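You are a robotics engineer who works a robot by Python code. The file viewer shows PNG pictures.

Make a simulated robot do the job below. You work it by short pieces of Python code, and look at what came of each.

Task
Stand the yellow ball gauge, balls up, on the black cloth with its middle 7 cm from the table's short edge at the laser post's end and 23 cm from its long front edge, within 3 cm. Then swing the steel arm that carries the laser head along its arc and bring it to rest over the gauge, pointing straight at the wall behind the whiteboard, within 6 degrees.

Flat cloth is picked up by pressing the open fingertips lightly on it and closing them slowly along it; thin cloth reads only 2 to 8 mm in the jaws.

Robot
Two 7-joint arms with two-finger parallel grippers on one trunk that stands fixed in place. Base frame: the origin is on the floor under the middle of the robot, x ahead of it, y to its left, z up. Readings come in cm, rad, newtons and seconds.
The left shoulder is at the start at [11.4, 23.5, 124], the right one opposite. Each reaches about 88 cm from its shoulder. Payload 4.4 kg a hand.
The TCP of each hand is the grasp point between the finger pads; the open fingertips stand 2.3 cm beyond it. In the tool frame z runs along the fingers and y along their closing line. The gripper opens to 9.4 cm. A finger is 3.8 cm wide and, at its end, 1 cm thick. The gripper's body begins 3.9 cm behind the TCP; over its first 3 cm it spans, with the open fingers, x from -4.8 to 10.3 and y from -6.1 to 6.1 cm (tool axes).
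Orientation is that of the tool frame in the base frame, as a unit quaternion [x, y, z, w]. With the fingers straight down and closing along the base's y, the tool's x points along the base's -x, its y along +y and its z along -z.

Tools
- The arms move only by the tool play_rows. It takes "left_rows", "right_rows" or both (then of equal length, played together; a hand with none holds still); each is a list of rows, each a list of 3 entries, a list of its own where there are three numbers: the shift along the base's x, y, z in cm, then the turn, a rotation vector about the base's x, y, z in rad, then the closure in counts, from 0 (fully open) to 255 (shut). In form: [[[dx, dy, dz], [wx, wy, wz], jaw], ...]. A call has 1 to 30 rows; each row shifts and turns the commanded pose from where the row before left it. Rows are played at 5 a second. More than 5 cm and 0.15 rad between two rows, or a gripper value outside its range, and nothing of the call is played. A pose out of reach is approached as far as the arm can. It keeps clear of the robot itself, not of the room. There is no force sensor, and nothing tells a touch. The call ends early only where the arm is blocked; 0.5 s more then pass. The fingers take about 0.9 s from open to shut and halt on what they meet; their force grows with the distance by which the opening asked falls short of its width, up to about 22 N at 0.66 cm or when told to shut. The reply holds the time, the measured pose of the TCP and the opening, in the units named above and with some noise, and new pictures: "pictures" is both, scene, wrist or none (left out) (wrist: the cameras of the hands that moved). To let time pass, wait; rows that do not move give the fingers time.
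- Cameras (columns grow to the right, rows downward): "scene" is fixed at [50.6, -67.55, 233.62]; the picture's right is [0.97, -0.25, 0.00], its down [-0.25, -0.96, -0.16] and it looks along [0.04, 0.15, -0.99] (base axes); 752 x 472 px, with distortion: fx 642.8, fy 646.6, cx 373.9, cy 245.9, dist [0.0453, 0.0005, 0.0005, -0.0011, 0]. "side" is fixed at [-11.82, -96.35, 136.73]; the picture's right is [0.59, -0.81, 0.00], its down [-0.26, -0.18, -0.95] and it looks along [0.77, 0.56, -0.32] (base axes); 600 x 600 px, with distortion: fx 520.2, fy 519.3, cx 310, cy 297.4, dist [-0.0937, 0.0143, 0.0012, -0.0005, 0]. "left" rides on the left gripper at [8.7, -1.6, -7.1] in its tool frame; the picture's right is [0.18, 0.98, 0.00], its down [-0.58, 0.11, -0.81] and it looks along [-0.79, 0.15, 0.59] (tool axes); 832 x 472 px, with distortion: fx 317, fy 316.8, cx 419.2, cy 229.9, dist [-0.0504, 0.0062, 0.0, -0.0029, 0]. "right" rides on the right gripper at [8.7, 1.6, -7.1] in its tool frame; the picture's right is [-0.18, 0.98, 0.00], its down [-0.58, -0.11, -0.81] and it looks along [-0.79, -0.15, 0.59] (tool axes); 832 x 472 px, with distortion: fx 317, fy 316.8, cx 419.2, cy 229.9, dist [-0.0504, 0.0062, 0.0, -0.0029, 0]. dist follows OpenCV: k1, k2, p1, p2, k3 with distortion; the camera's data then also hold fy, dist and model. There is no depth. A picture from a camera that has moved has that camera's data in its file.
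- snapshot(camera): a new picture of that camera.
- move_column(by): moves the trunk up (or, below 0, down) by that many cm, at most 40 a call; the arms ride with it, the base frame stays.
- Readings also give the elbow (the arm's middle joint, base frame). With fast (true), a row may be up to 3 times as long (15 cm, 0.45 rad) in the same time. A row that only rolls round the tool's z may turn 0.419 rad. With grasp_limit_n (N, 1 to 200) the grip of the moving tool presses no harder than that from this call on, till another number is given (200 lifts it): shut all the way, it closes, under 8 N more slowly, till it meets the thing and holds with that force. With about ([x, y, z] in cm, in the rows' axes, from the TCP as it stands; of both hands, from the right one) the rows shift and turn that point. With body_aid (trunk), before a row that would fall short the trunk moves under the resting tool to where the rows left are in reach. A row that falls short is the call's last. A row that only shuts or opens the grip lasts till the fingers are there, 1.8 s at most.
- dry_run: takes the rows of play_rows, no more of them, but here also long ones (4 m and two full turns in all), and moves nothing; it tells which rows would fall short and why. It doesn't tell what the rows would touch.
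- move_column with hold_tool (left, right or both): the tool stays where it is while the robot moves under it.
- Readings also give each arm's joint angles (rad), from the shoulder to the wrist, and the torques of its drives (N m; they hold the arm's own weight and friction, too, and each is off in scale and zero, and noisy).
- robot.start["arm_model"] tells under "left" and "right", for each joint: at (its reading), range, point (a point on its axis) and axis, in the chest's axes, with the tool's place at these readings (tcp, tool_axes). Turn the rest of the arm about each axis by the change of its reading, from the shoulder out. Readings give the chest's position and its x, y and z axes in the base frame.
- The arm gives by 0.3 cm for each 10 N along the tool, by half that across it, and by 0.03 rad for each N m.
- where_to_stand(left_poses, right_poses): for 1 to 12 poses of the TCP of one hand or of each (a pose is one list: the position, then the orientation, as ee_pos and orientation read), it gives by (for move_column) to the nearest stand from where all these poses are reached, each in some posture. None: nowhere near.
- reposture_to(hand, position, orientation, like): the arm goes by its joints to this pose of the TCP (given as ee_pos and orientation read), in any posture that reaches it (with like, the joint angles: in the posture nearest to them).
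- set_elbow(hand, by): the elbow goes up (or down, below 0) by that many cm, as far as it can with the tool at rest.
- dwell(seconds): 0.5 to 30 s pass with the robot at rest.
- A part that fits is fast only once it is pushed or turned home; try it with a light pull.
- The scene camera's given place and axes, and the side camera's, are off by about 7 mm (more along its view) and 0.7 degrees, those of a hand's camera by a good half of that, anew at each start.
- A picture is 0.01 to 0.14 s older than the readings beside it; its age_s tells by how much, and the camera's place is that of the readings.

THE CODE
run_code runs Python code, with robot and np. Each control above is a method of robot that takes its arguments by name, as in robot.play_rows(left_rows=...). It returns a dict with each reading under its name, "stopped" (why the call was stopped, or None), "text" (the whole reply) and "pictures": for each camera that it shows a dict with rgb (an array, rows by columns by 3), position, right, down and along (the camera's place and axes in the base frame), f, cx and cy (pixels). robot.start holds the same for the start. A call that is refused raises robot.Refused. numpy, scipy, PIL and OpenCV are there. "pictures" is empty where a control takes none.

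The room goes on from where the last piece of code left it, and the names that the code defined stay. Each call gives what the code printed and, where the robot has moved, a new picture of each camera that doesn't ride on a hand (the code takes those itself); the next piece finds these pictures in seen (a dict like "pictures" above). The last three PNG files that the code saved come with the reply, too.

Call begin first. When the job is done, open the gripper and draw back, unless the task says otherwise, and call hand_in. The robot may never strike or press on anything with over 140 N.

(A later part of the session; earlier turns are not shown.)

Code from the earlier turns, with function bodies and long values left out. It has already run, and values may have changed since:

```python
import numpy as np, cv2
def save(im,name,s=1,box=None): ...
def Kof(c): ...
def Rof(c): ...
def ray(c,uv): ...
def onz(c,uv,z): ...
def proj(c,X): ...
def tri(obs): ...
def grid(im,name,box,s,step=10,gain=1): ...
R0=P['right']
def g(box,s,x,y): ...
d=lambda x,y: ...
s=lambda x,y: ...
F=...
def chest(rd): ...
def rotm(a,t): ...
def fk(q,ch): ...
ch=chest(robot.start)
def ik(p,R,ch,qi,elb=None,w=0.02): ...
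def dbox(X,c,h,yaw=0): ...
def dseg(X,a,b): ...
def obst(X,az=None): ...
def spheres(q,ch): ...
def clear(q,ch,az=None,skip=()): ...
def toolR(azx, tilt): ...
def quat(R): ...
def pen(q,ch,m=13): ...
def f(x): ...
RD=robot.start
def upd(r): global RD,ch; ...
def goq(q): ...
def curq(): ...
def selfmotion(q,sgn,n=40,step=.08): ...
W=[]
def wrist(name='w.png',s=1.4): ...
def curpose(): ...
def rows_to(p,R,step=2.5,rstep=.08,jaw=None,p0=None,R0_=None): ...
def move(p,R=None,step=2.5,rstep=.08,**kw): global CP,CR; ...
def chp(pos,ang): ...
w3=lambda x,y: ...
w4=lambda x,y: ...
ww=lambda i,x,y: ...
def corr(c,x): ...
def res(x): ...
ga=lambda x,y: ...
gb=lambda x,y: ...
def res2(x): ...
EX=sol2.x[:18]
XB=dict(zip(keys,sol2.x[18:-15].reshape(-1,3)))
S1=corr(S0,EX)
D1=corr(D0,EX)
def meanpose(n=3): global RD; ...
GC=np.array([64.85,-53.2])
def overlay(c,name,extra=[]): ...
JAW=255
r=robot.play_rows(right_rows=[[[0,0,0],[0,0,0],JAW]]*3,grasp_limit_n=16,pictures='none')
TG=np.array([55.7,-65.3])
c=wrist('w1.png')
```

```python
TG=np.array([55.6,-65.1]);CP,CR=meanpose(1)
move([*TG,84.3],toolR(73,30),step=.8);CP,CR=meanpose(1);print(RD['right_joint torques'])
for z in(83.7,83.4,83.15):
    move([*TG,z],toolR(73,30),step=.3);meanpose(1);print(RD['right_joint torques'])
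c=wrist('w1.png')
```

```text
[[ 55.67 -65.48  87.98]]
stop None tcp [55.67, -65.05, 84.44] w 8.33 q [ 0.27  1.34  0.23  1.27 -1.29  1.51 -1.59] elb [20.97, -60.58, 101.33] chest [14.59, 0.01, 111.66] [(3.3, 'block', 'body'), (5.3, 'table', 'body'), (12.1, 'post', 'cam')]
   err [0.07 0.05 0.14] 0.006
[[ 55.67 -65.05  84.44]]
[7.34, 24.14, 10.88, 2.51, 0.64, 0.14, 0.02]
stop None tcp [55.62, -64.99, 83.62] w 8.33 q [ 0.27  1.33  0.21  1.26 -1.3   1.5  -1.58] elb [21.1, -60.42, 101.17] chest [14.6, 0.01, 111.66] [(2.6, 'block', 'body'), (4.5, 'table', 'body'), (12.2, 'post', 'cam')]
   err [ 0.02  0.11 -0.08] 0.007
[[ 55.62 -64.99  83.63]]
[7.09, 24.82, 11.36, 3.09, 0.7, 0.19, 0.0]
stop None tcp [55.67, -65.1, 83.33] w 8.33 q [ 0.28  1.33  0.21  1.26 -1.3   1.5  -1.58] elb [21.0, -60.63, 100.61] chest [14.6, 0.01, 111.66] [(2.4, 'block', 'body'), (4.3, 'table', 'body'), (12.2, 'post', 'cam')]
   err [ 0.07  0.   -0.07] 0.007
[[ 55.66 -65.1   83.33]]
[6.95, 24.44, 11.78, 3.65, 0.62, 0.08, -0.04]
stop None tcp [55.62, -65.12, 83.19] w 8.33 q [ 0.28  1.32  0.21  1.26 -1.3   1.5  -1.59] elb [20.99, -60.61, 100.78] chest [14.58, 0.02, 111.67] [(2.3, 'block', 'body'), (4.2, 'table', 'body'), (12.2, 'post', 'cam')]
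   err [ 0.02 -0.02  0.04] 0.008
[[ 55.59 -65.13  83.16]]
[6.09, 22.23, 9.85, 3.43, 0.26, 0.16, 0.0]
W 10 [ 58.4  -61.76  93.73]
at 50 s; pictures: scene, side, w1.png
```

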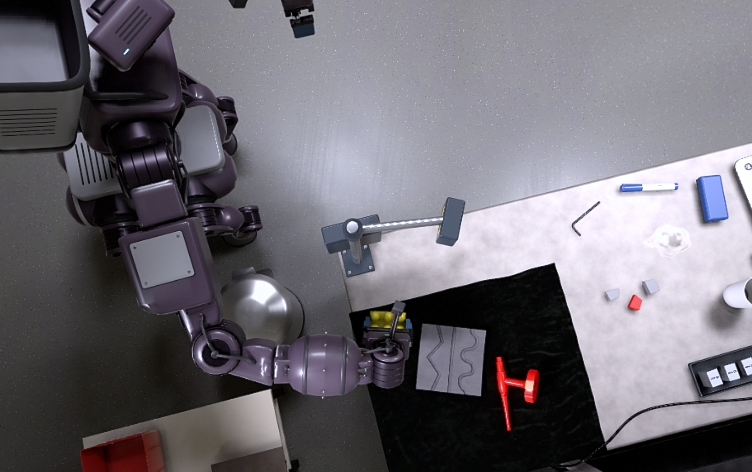

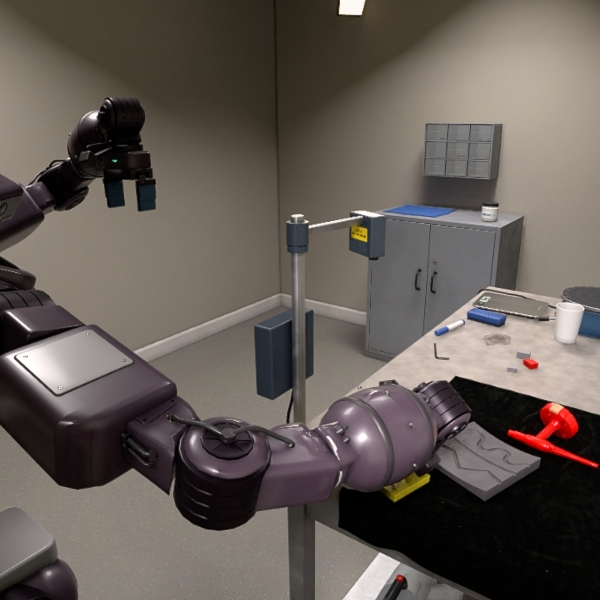

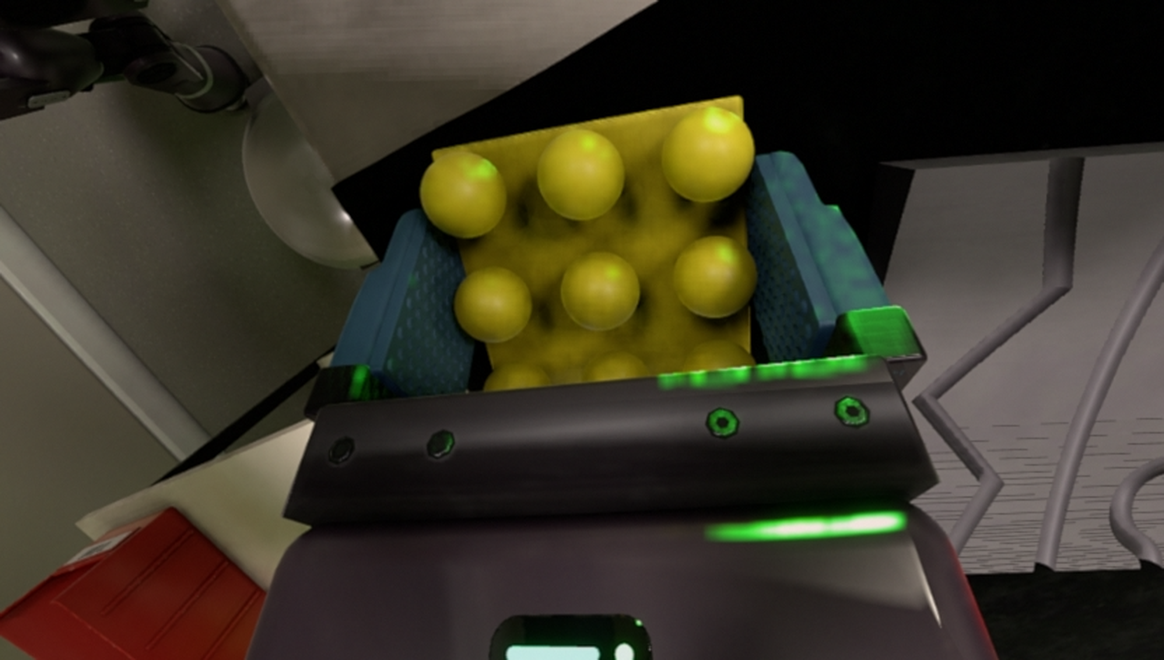

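```python
JAW=0
upd(robot.play_rows(right_rows=[[[0,0,0],[0,0,0],0]]*4,pictures='none'))
c=wrist('w1.png')
move([*TG,88.5],step=.8)
c=wrist('w2.png')
move([*TG,94],step=1.5)
c=wrist('w3.png')
```

```text
stop None tcp [55.75, -65.07, 83.2] w 9.42 q [ 0.27  1.32  0.21  1.26 -1.3   1.49 -1.59] elb [20.99, -60.61, 100.78] chest [14.59, 0.01, 111.66] [(2.2, 'block', 'body'), (4.0, 'table', 'body'), (12.1, 'post', 'cam')]
W 11 [ 58.38 -61.79  93.58]
stop None tcp [55.52, -65.08, 88.5] w 9.42 q [ 0.22  1.4   0.29  1.3  -1.24  1.54 -1.54] elb [20.44, -61.34, 103.3] chest [14.58, 0.02, 111.66] [(7.2, 'block', 'body'), (9.4, 'table', 'body'), (12.2, 'post', 'cam')]
   err [-0.08  0.02  0.  ] 0.005
W 12 [ 58.45 -61.76  98.85]
stop None tcp [55.61, -65.04, 93.97] w 9.42 q [ 0.17  1.46  0.42  1.33 -1.2   1.61 -1.48] elb [20.53, -61.81, 105.76] chest [14.77, -0.01, 111.46] [(11.8, 'head', 'cam'), (12.2, 'post', 'cam'), (12.7, 'block', 'body')]
   err [ 0.01  0.06 -0.03] 0.006
W 13 [ 58.48 -61.77 104.51]
at 55 s; pictures: scene, side, w1.png, w2.png, w3.png
```

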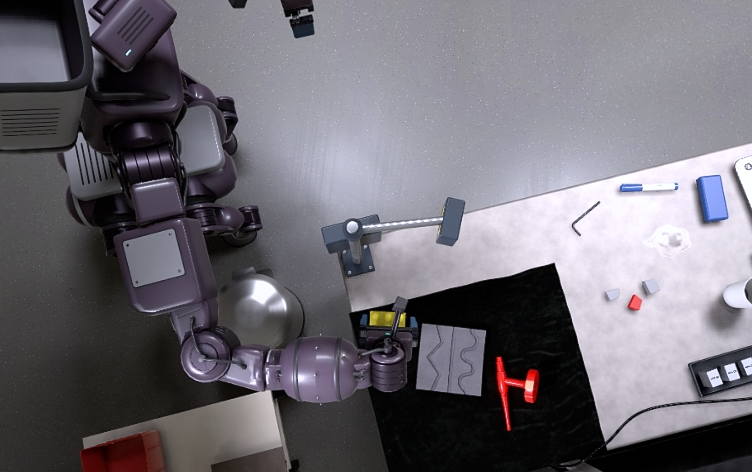

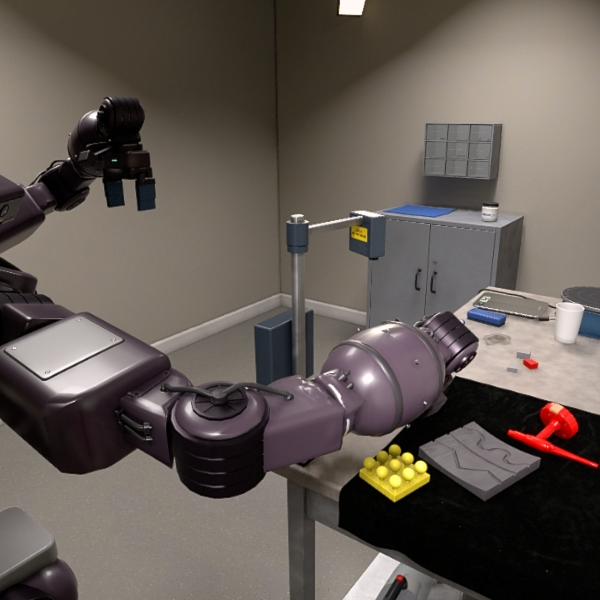

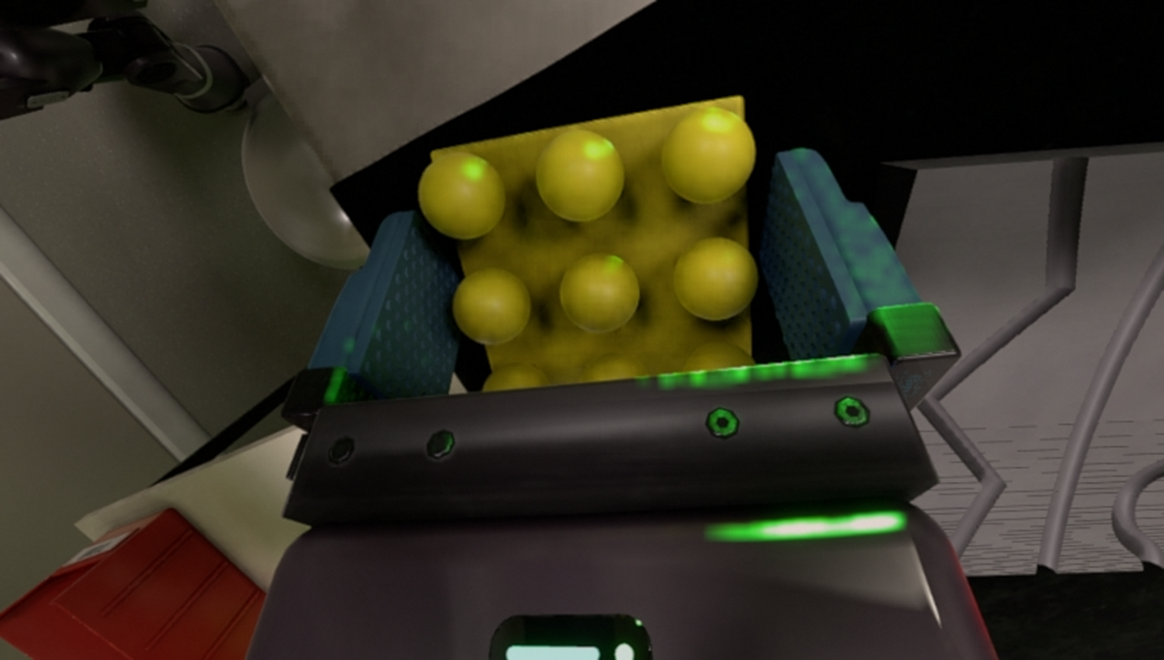

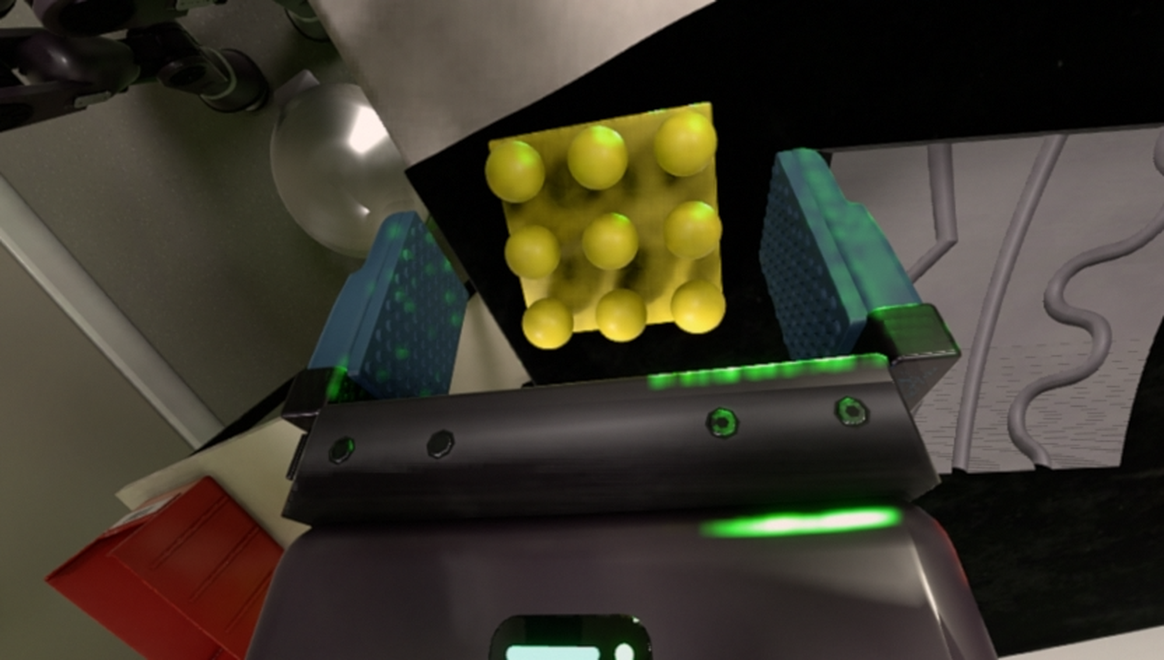

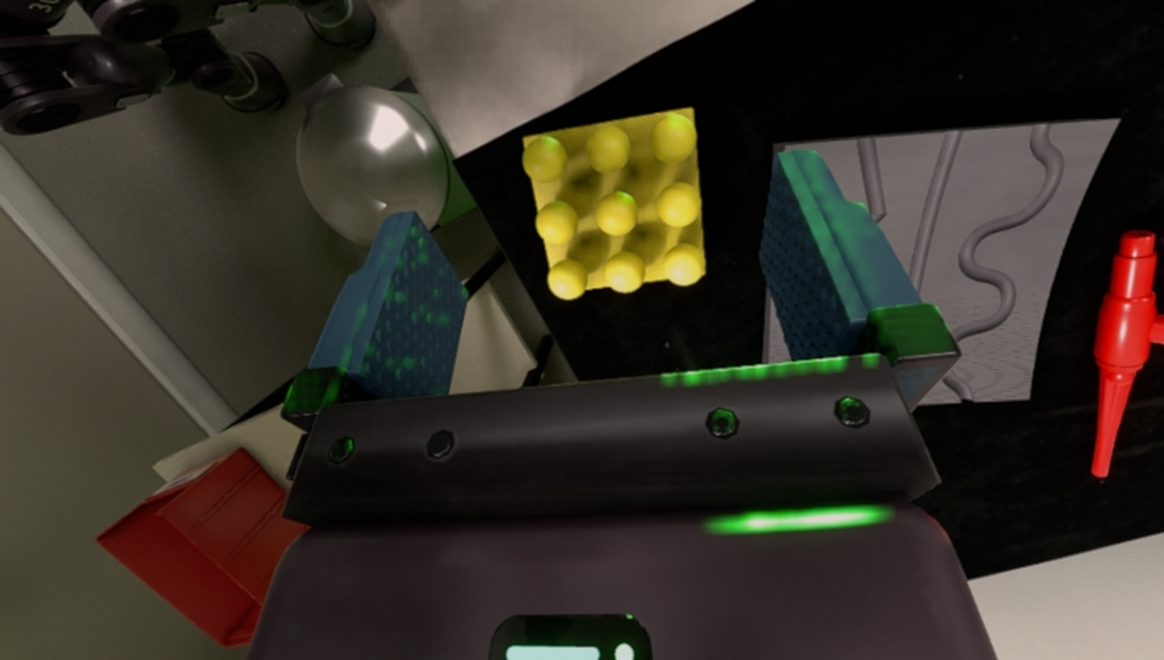

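```python
print('gauge',onz(corr(W[12],EX),(610/1.4-.5,241/1.4-.5),82.7),onz(corr(W[13],EX),(616/1.4-.5,213/1.4-.5),82.7))
POST=np.array([52.85,-47.05]);ARMAZ=np.radians(-8.5)
move([50,-68,100])
move([48,-68,110],toolR(73,20))
upd(robot.move_column(by=16));CP,CR=curpose();print(RD['text'])
```

```text
gauge [ 55.70219677 -64.95719632  82.7       ] [ 55.71947878 -64.96339321  82.7       ]
stop None tcp [49.97, -68.05, 99.81] w 9.42 q [-0.06  1.44  0.77  1.36 -1.19  1.76 -1.49] elb [16.35, -61.63, 107.25] chest [14.8, -0.02, 111.44] [(13.4, 'post', 'cam'), (15.6, 'rod', 'cam'), (16.2, 'head', 'cam')]
   err [-0.03 -0.05 -0.19] 0.004
stop None tcp [48.01, -67.77, 110.04] w 9.42 q [-0.32  1.56  1.1   1.4  -1.22  1.87 -1.41] elb [15.61, -61.82, 113.85] chest [14.49, 0.08, 111.81] [(10.4, 'post', 'cam'), (11.8, 'rod', 'cam'), (15.9, 'head', 'cam')]
   err [0.01 0.23 0.04] 0.005
stop None tcp [48.07, -67.83, 125.91] w 9.42 q [ 0.58  1.65 -0.26  1.14 -1.21  1.82 -1.47] elb [15.01, -60.63, 132.25] chest [4.26, 0.12, 127.42] [(16.7, 'post', 'cam'), (18.3, 'rod', 'cam'), (20.9, 'head', 'cam')]
clock: 61.0
left_ee_pos: [52.96, -4.04, 139.2]
left_orientation: [-0.002, 1.0, -0.002, -0.002]
left_gripper_width: 9.4
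left_joint angles: [1.836, 0.538, -0.932, 1.442, -1.326, 1.976, -1.751]
left_joint torques: [25.33, 8.19, 10.24, -1.25, 0.02, 0.3, 0.14]
left_elbow: [44.31, 26.34, 141.19]
right_ee_pos: [48.07, -67.83, 125.91]
right_orientation: [0.792, 0.585, 0.14, -0.105]
right_gripper_width: 9.42
right_joint angles: [0.578, 1.646, -0.264, 1.143, -1.211, 1.815, -1.468]
right_joint torques: [13.06, 22.92, 10.54, 1.34, 0.44, 0.11, 0.04]
right_elbow: [15.01, -60.63, 132.25]
trunk travel left (down, up): [-28.5, 10.3]
chest position: [4.26, 0.12, 127.42]
chest axes: [[0.9989, 0.0001, -0.0472], [-0.0001, 1.0, -0.0003], [0.0472, 0.0003, 0.9989]]
at 61 s; pictures: scene, side
```

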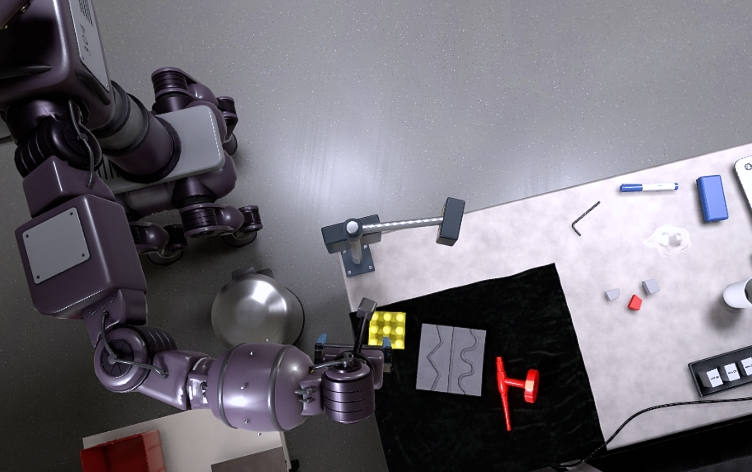

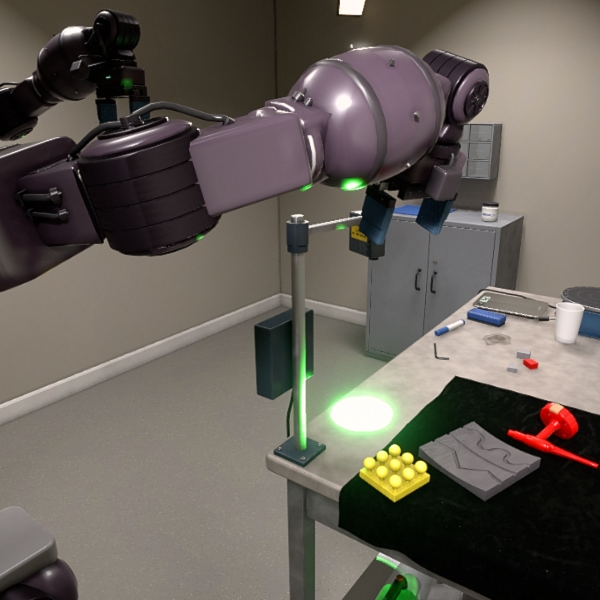

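```python
def rodpose(az,r=10.5,z=121.0):
    a=np.radians(az);return np.array([*(POST+r*np.array([np.cos(a),np.sin(a)])),z]),toolR(az,0)
q=curq()
for az,z in((-8.5,130),(-8.5,121),(-30,121),(-60,121),(-90,121),(-90,130)):
    p,R=rodpose(az,z=z);q,e=ik(p,R,ch,q,np.array([22,-58,137.]))
    print(az,z,q.round(2),round(e,2),fk(q,ch)[2][3].round(0),[(float(a),b,c) for a,b,c in clear(q,ch,np.radians(az))[:3]])
move([49,-66,130],toolR(73,12))
upd(robot.set_elbow(hand='right',by=6))
p,R=rodpose(-8.5,z=130)
print(robot.dry_run(right_rows=rows_to(p,R))['text'])
```

```text
-8.5 130 [ 1.56  1.36 -1.22  1.23 -1.4   1.78  0.38] 0.0 [ 30. -53. 138.] [(11.6, 'head', 'body'), (11.6, 'post', 'body'), (11.9, 'rod', 'body')]
-8.5 121 [ 1.49  1.39 -1.37  1.33 -1.36  1.57  0.4 ] 0.0 [ 29. -54. 137.] [(2.9, 'head', 'body'), (2.9, 'rod', 'body'), (4.9, 'post', 'body')]
-30 121 [ 1.47  1.44 -1.37  1.3  -1.35  1.57  0.7 ] 0.0 [ 27. -55. 137.] [(2.9, 'head', 'body'), (2.9, 'rod', 'body'), (4.9, 'post', 'body')]
-60 121 [ 1.4   1.55 -1.33  1.37 -1.35  1.56  1.17] 0.0 [ 23. -57. 137.] [(2.9, 'head', 'body'), (2.9, 'rod', 'body'), (4.9, 'post', 'body')]
-90 121 [ 1.26  1.69 -1.2   1.53 -1.34  1.55  1.71] 0.0 [ 18. -59. 137.] [(2.9, 'head', 'body'), (2.9, 'rod', 'body'), (4.9, 'post', 'body')]
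-90 130 [ 1.16  1.64 -0.81  1.43 -1.41  1.84  1.71] 0.0 [ 20. -59. 136.] [(11.6, 'head', 'body'), (11.6, 'post', 'body'), (11.9, 'rod', 'body')]
stop None tcp [48.86, -66.35, 130.03] w 9.42 q [ 0.77  1.65 -0.37  1.2  -1.34  1.89 -1.39] elb [16.34, -60.43, 133.99] chest [4.13, 0.04, 127.86] [(16.9, 'post', 'cam'), (18.7, 'rod', 'cam'), (21.0, 'head', 'cam')]
   err [-0.14 -0.35  0.03] 0.003
stop None tcp [48.9, -66.31, 130.06] w 9.42 q [ 1.42  1.78 -1.27  1.23 -1.12  1.71 -1.45] elb [15.32, -59.48, 139.54] chest [4.18, -0.02, 127.38] [(16.8, 'post', 'cam'), (18.6, 'rod', 'cam'), (21.0, 'head', 'cam')]
every row is in reach
at 64 s; pictures: scene, side
```

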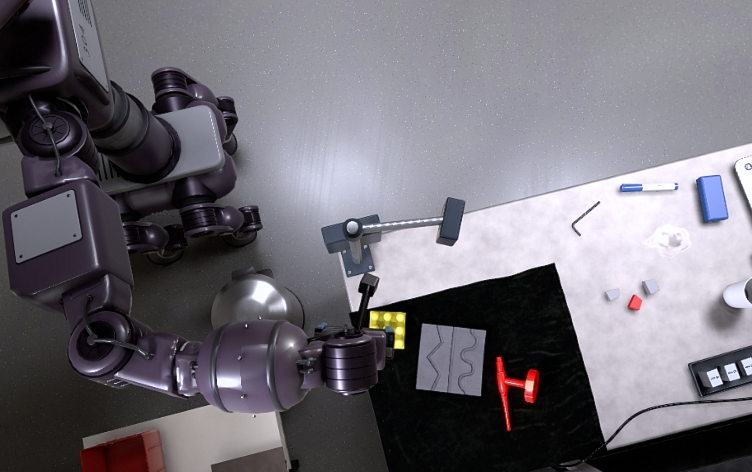

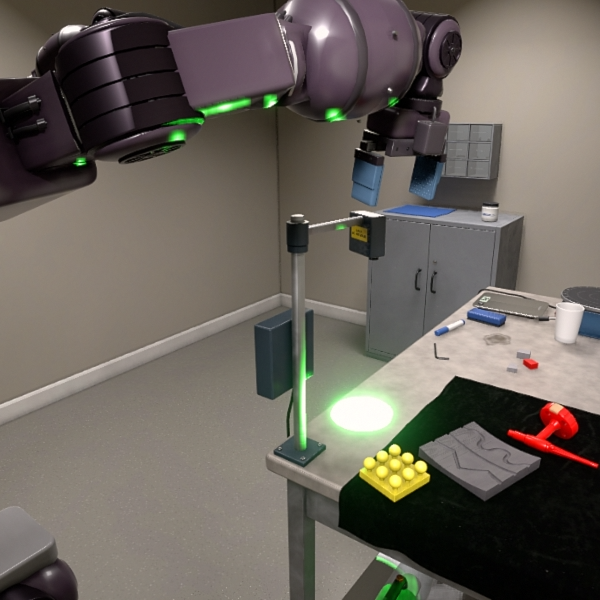

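```python
CP,CR=curpose()
move([56,-58,131],toolR(20,0),rstep=.1)
p,R=rodpose(-8.5,z=131);move(p,R)
CP,CR=meanpose(1);c=wrist('w1.png')
p,R=rodpose(-8.5,z=126);move(p,R,step=1.2)
CP,CR=meanpose(1);c=wrist('w2.png')
```

```text
stop None tcp [56.01, -57.8, 131.0] w 9.42 q [ 1.56  1.59 -1.31  1.3  -1.34  1.76 -0.27] elb [22.16, -56.97, 139.86] chest [4.12, -0.05, 127.45] [(12.1, 'post', 'body'), (13.5, 'rod', 'body'), (14.0, 'head', 'cam')]
   err [0.01 0.2  0.  ] 0.005
stop None tcp [63.26, -48.47, 130.97] w 9.42 q [ 1.62  1.37 -1.31  1.23 -1.36  1.77  0.38] elb [29.8, -53.06, 139.53] chest [4.11, -0.04, 127.45] [(12.3, 'post', 'body'), (12.5, 'head', 'body'), (12.7, 'rod', 'body')]
   err [ 0.03  0.13 -0.03] 0.003
[[ 63.25 -48.49 130.98]]
W 14 [ 71.52 -51.31 138.02]
stop None tcp [63.21, -48.54, 125.99] w 9.42 q [ 1.54  1.38 -1.31  1.28 -1.36  1.68  0.39] elb [29.14, -54.0, 138.04] chest [4.14, -0.04, 127.44] [(7.5, 'head', 'body'), (7.7, 'rod', 'body'), (8.2, 'post', 'body')]
   err [-0.02  0.06 -0.01] 0.006
[[ 63.3  -48.55 125.83]]
W 15 [ 71.78 -51.43 132.9 ]
at 71 s; pictures: scene, side, w1.png, w2.png
```

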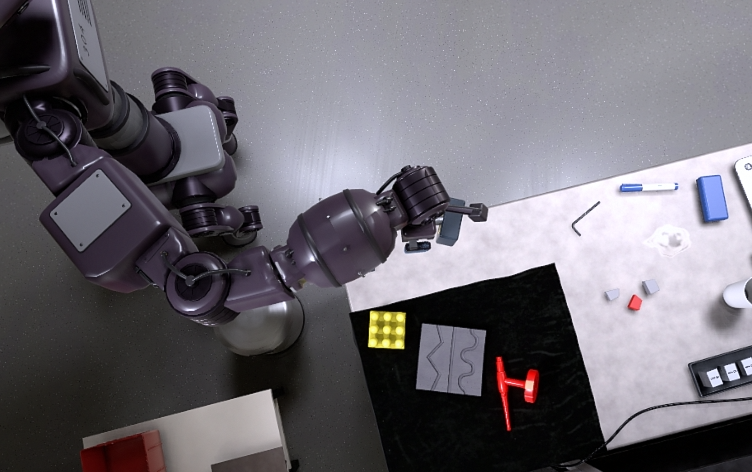

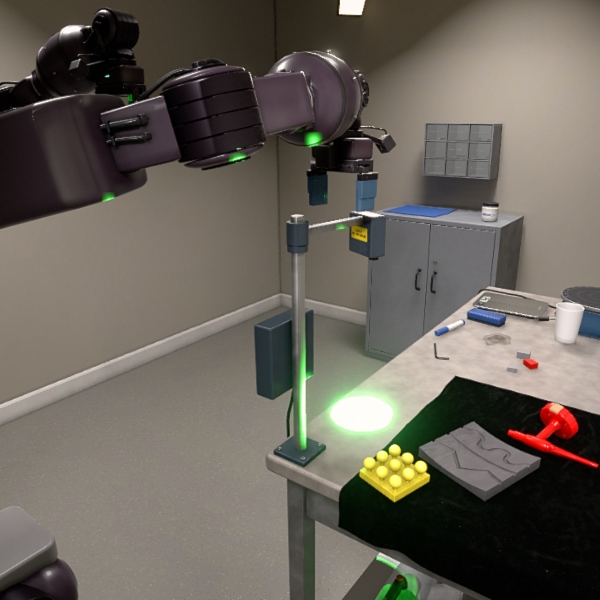

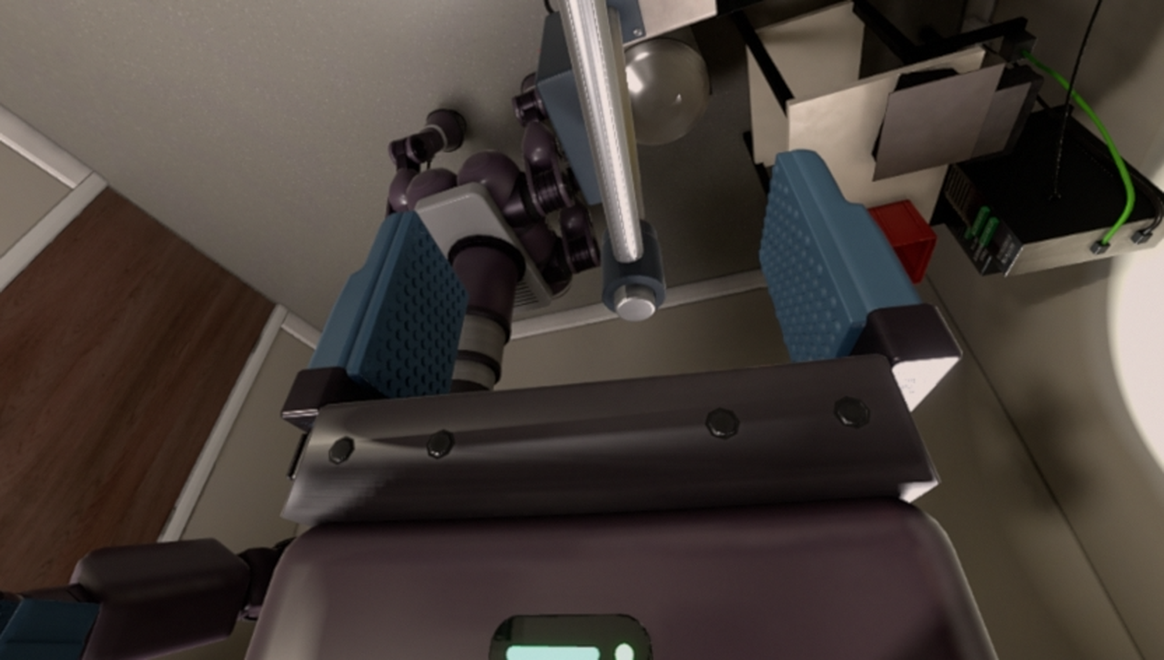

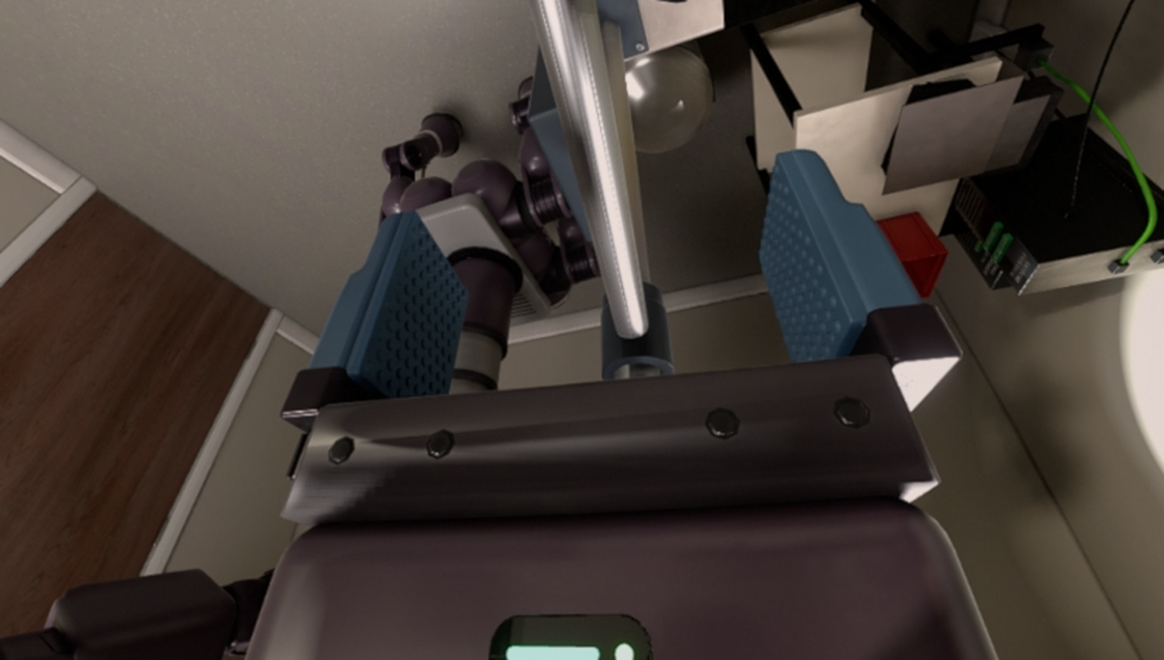

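```python
def cw(i,x,y): return (corr(W[i],EX),(x/1.4-.5,y/1.4-.5))
print('pred',(proj(corr(W[14],EX),XB['posttop'])+.5)*1.4)
print(tri([cw(14,635,306),(S1,F['posttop'][1][1]),(D1,F['posttop'][0][1]),(corr(R0,EX),F['posttop'][2][1])]))
for i,x,y in((14,627,250),(15,630,325),(14,584,0),(15,566,0),(15,600,160)):
    X=onz(*cw(i,x,y),120.7);dv=X[:2]-POST;print(X.round(2),np.linalg.norm(dv).round(1),np.degrees(np.arctan2(dv[1],dv[0])).round(1))
print('root',tri([cw(14,627,250),cw(15,630,325)]))
```

```text
pred [[632.95932624 309.26115254]]
(array([ 52.86, -47.07, 123.17]), array([0.14, 0.05, 0.11, 0.09]))
[ 54.81 -47.4  120.7 ] 2.0 -10.0
[ 54.94 -47.37 120.7 ] 2.1 -8.7
[ 66.65 -49.22 120.7 ] 14.0 -8.9
[ 68.41 -49.46 120.7 ] 15.7 -8.8
[ 63.95 -48.83 120.7 ] 11.2 -9.1
root (array([ 54.53, -47.31, 120.41]), array([0.03, 0.03]))
at 71 s; pictures: none, as the robot has not moved
```

```python
POST=np.array([52.85,-47.07]);AZ=-8.9;ARMAZ=np.radians(AZ)
p,R=rodpose(AZ,11,122.5);move(p,R,step=1);CP,CR=meanpose(1)
p,R=rodpose(AZ,11,121.0);move(p,R,step=.6);meanpose(1);print(RD['right_joint torques'])
JAW=255
upd(robot.play_rows(right_rows=[[[0,0,0],[0,0,0],JAW]]*6,grasp_limit_n=12,pictures='none'));meanpose(1);print(RD['right_joint torques'])
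c=wrist('w1.png')
def swing(to,dstep=1.5):
    global AZ,CP,CR,ARMAZ
    n=int(np.ceil(abs(to-AZ)/dstep));A=np.linspace(AZ,to,n+1);rows=[]
    for a,b in zip(A[:-1],A[1:]):
        rows.append([(rodpose(b,11)[0]-rodpose(a,11)[0]).tolist(),[0,0,float(np.radians(b-a))],JAW])
    r=robot.play_rows(right_rows=rows,pictures='none');AZ=to;ARMAZ=np.radians(AZ);upd(r)
    CP,CR=rodpose(AZ,11);pm,Rm=curpose();dv=pm[:2]-POST
    e=pm-CP;print('  err',e.round(2),'r',np.linalg.norm(dv).round(2),'az',np.degrees(np.arctan2(dv[1],dv[0])).round(1),'toolaz',np.degrees(np.arctan2(Rm[1,0],Rm[0,0])).round(1),r['right_joint torques'])
    return not r['stopped'] and np.linalg.norm(e)<.7
if .8<RD['right_gripper_width']<2:
    swing(-17,1);c=wrist('w2.png')
```

```text
stop None tcp [63.78, -48.81, 122.72] w 9.42 q [ 1.51  1.37 -1.36  1.29 -1.36  1.6   0.39] elb [29.46, -54.03, 137.34] chest [4.23, 0.05, 127.49] [(4.3, 'head', 'body'), (4.5, 'rod', 'body'), (6.2, 'post', 'body')]
   err [ 0.06 -0.04  0.22] 0.007
[[ 63.76 -48.8  122.73]]
stop None tcp [63.66, -48.83, 120.83] w 9.42 q [ 1.48  1.38 -1.36  1.31 -1.36  1.57  0.41] elb [29.45, -54.49, 136.59] chest [4.21, 0.06, 127.5] [(2.7, 'head', 'body'), (2.8, 'rod', 'body'), (5.1, 'post', 'body')]
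   err [-0.06 -0.06 -0.17] 0.004
[[ 63.66 -48.83 120.84]]
[21.64, 7.56, 11.02, -1.18, -0.05, 0.21, -0.01]
stop None tcp [63.65, -48.85, 120.84] w 1.62 q [ 1.48  1.38 -1.36  1.31 -1.36  1.57  0.4 ] elb [29.45, -54.49, 136.59] chest [4.21, 0.05, 127.5] [(2.7, 'head', 'body'), (2.8, 'rod', 'body'), (5.1, 'post', 'body')]
[[ 63.65 -48.86 120.84]]
[22.02, 7.04, 11.51, -0.59, 0.24, 0.01, 0.31]
W 16 [ 71.92 -51.72 128.08]
stop None tcp [63.28, -50.28, 120.95] w 1.55 q [ 1.48  1.39 -1.37  1.29 -1.36  1.57  0.51] elb [28.45, -54.5, 136.21] chest [4.2, 0.04, 127.5] [(2.7, 'head', 'body'), (2.8, 'rod', 'body'), (5.2, 'post', 'body')]
  err [-0.09  0.01 -0.05] r 10.91 az -17.1 toolaz -16.7 [22.02, 7.45, 10.94, -0.57, 0.34, 0.08, 0.45]
W 17 [ 71.1  -54.43 128.01]
at 82 s; pictures: scene, side, w1.png, w2.png
```

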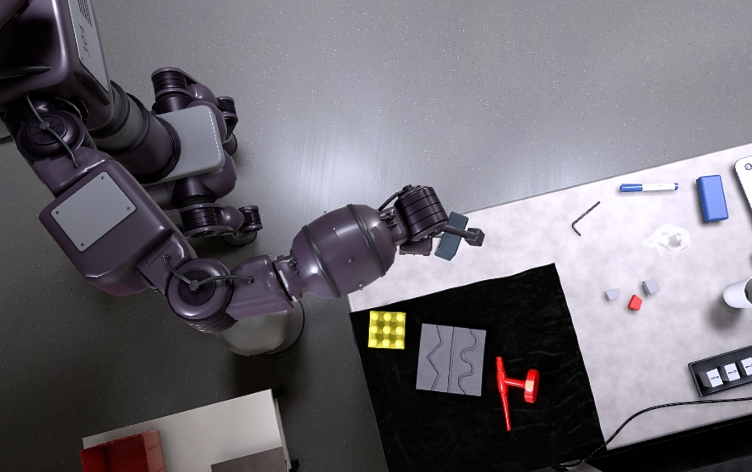

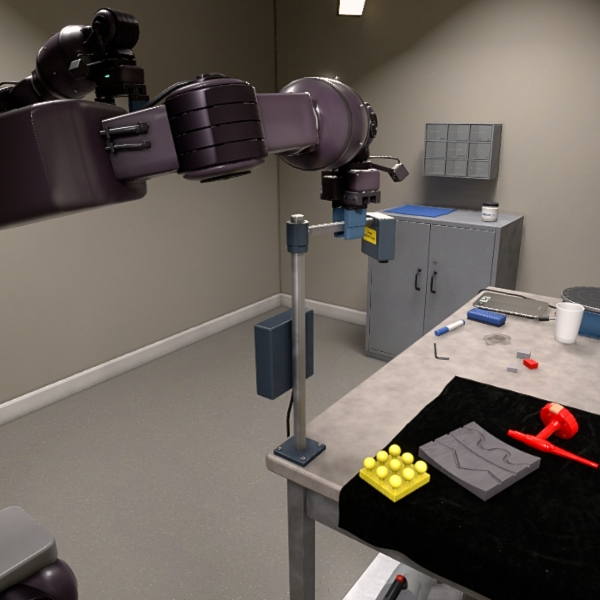

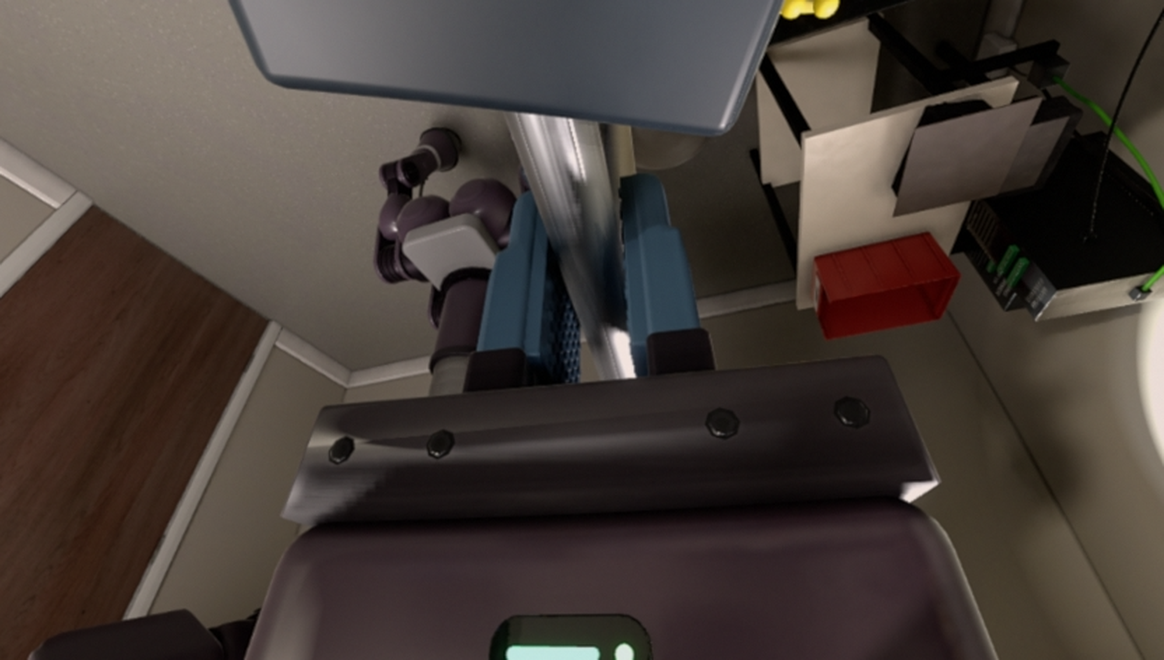

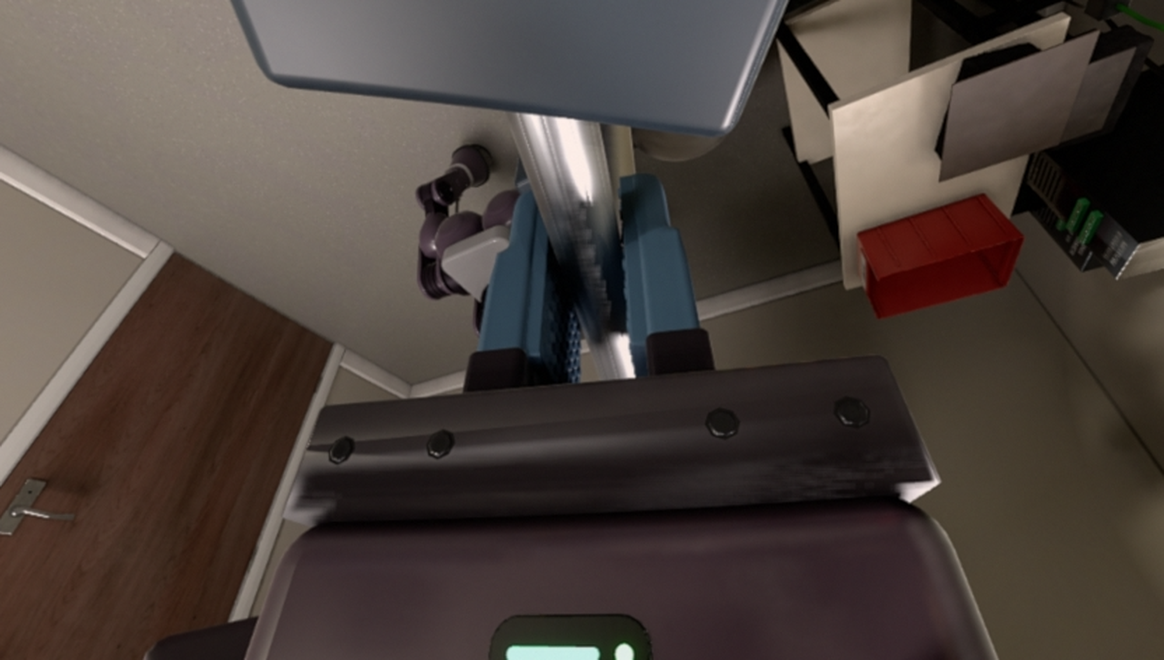

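```python
for a in(-35,-55,-72,-83,-90):
    if not swing(a,1.5 if a>-80 else 1): print('halt');break
meanpose(1);c=wrist('w1.png')
```

```text
stop None tcp [61.84, -53.49, 120.98] w 1.55 q [ 1.46  1.44 -1.37  1.28 -1.35  1.56  0.76] elb [27.3, -55.44, 136.84] chest [4.19, 0.04, 127.5] [(2.7, 'head', 'body'), (2.8, 'rod', 'body'), (5.2, 'post', 'body')]
  err [-0.02 -0.11 -0.02] r 11.05 az -35.5 toolaz -34.9 [20.87, 7.14, 11.05, -0.83, 0.25, 0.2, 0.28]
stop None tcp [59.06, -56.11, 120.81] w 1.55 q [ 1.44  1.53 -1.38  1.33 -1.34  1.55  1.07] elb [24.06, -56.97, 137.0] chest [4.22, 0.03, 127.5] [(2.7, 'head', 'body'), (2.8, 'rod', 'body'), (5.3, 'post', 'body')]
  err [-0.1  -0.03 -0.19] r 10.97 az -55.5 toolaz -54.9 [19.01, 6.94, 11.39, 0.17, 0.45, 0.31, 0.32]
stop None tcp [56.12, -57.57, 120.86] w 1.55 q [ 1.42  1.61 -1.38  1.41 -1.32  1.53  1.36] elb [21.31, -58.36, 137.52] chest [4.2, 0.03, 127.5] [(2.8, 'head', 'body'), (2.9, 'rod', 'body'), (5.2, 'post', 'body')]
  err [-0.13 -0.04 -0.14] r 11.0 az -72.7 toolaz -72.2 [17.08, 7.21, 11.44, 0.17, 0.47, 0.04, 0.09]
stop None tcp [54.03, -58.04, 121.02] w 1.55 q [ 1.4   1.67 -1.38  1.48 -1.32  1.52  1.56] elb [19.3, -58.49, 138.49] chest [4.23, 0.03, 127.5] [(2.6, 'head', 'body'), (2.8, 'rod', 'body'), (5.3, 'post', 'body')]
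  err [-0.16 -0.05  0.02] r 11.03 az -83.9 toolaz -83.0 [15.36, 7.33, 11.22, -0.14, 0.43, 0.18, 0.11]
stop None tcp [53.16, -58.11, 120.92] w 1.68 q [ 1.4   1.7  -1.38  1.52 -1.31  1.5   1.68] elb [18.32, -59.01, 138.38] chest [4.3, -0.13, 127.45] [(2.6, 'head', 'body'), (2.8, 'rod', 'body'), (5.4, 'post', 'body')]
  err [ 0.31 -0.04 -0.08] r 11.04 az -88.4 toolaz -89.5 [13.08, 10.25, 9.91, -0.15, 0.78, 1.83, 0.53]
[[ 53.16 -58.11 120.92]]
W 18 [ 51.67 -66.84 128.03]
at 95 s; pictures: scene, side, w1.png
```

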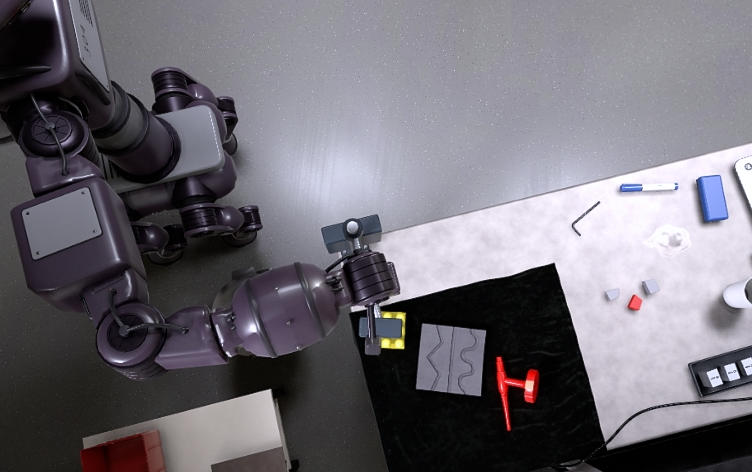

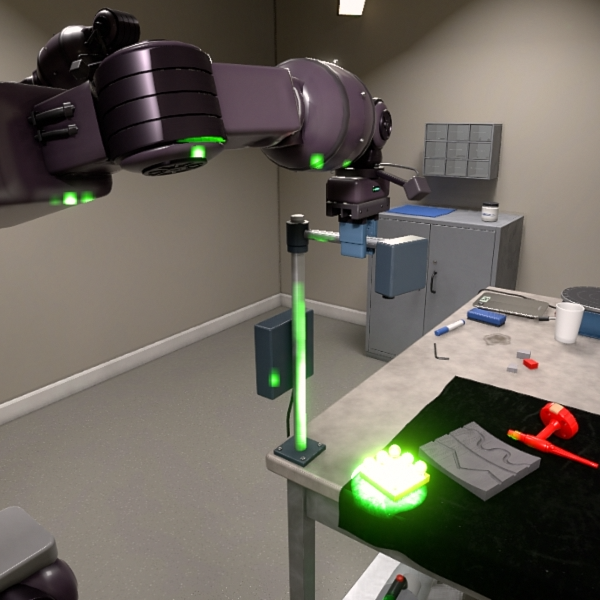

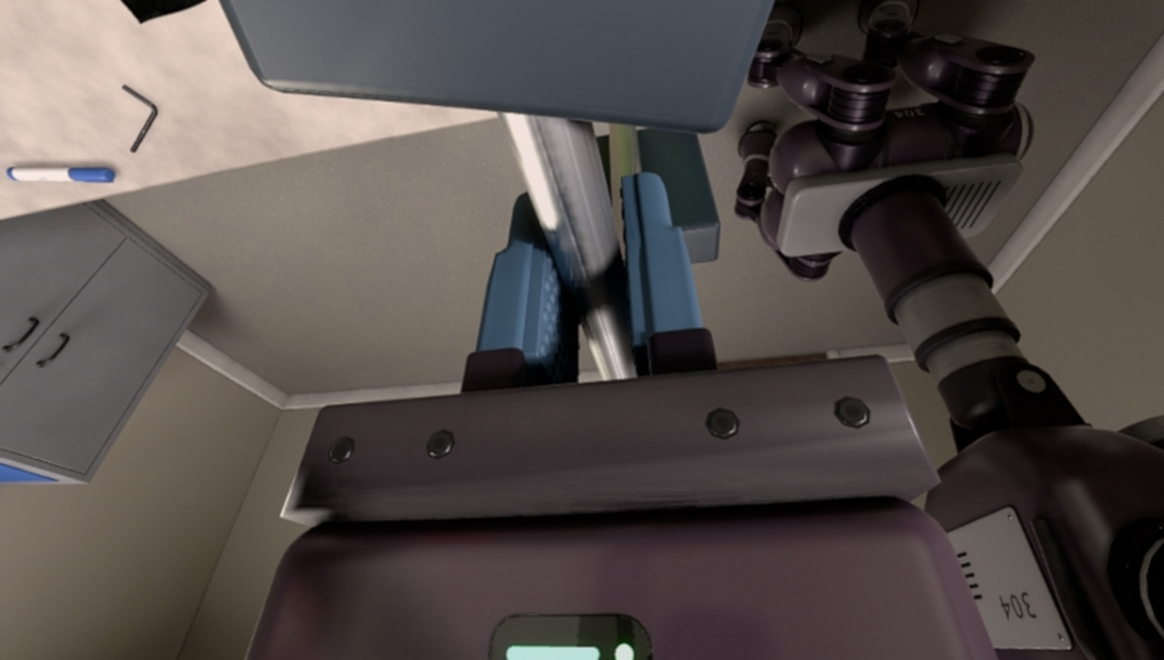

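```python
swing(-88,1);meanpose(1);print(RD['right_joint torques'],RD['right_gripper_width'])
if RD['right_joint torques'][5]>.7:
    swing(-87,1);meanpose(1);print(RD['right_joint torques'],RD['right_gripper_width'])
```

```text
stop None tcp [53.17, -58.11, 120.92] w 1.59 q [ 1.4   1.69 -1.4   1.51 -1.31  1.5   1.65] elb [18.44, -59.14, 138.6] chest [4.06, 0.05, 127.84] [(2.6, 'head', 'body'), (2.7, 'rod', 'body'), (5.2, 'post', 'body')]
  err [-0.06 -0.05 -0.08] r 11.04 az -88.3 toolaz -88.1 [15.62, 8.36, 11.5, -0.22, 0.16, 0.15, 0.28]
[[ 53.17 -58.11 120.92]]
[15.7, 8.03, 11.69, -0.92, 0.02, 0.1, 0.27] 1.59
at 97 s; pictures: scene, side
```

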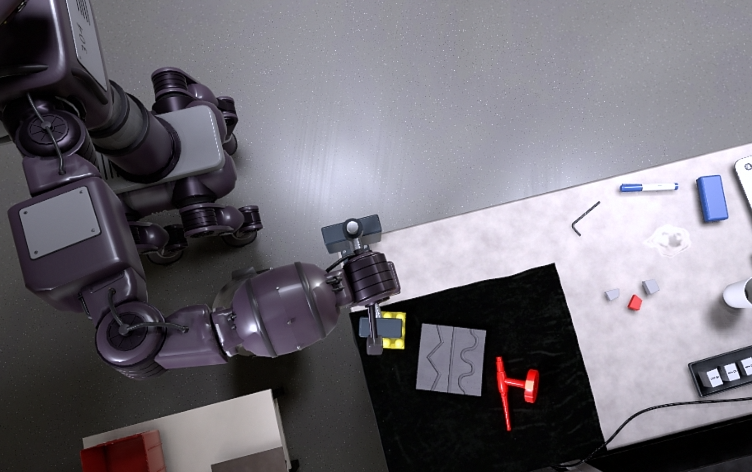

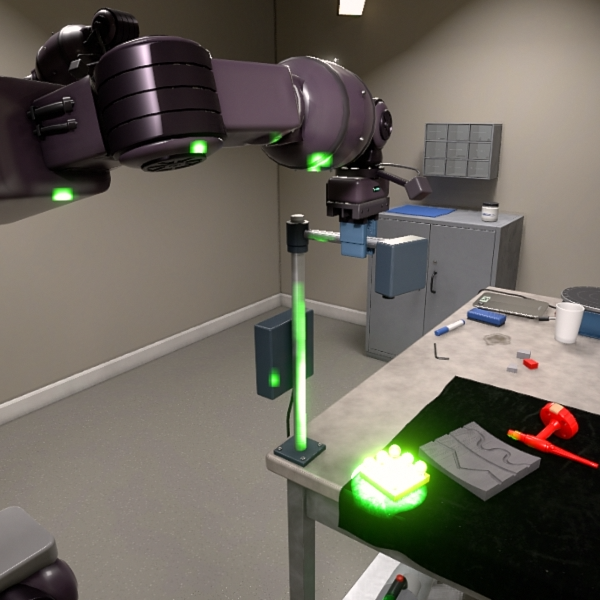

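```python
upd(robot.play_rows(right_rows=[[[0,0,0],[0,0,0],j] for j in(215,200,180,140,80,0,0,0)],pictures='none'));JAW=0
p,R=rodpose(-88,11,126.5);move(p,R,step=1)
p,R=rodpose(-88,11,132);move(p,R,step=1.5);meanpose(1)
c=wrist('w1.png')
```

```text
stop None tcp [53.17, -58.1, 120.92] w 9.4 q [ 1.4   1.69 -1.4   1.51 -1.31  1.5   1.65] elb [18.44, -59.14, 138.6] chest [4.08, 0.06, 127.84] [(2.6, 'head', 'body'), (2.7, 'rod', 'body'), (5.2, 'post', 'body')]
stop None tcp [53.21, -58.1, 126.44] w 9.4 q [ 1.47  1.69 -1.34  1.47 -1.31  1.63  1.64] elb [18.65, -58.46, 139.29] chest [4.07, 0.06, 127.84] [(8.0, 'head', 'body'), (8.3, 'rod', 'body'), (8.8, 'post', 'body')]
   err [-0.02 -0.04 -0.06] 0.006
stop None tcp [53.2, -58.05, 131.87] w 9.4 q [ 1.55  1.67 -1.29  1.4  -1.32  1.76  1.63] elb [19.31, -58.11, 140.69] chest [4.08, 0.06, 127.84] [(13.4, 'post', 'body'), (13.5, 'head', 'body'), (13.8, 'rod', 'body')]
   err [-0.03  0.01 -0.13] 0.006
[[ 53.21 -58.07 131.91]]
W 19 [ 51.93 -66.87 139.24]
at 103 s; pictures: scene, side, w1.png
```

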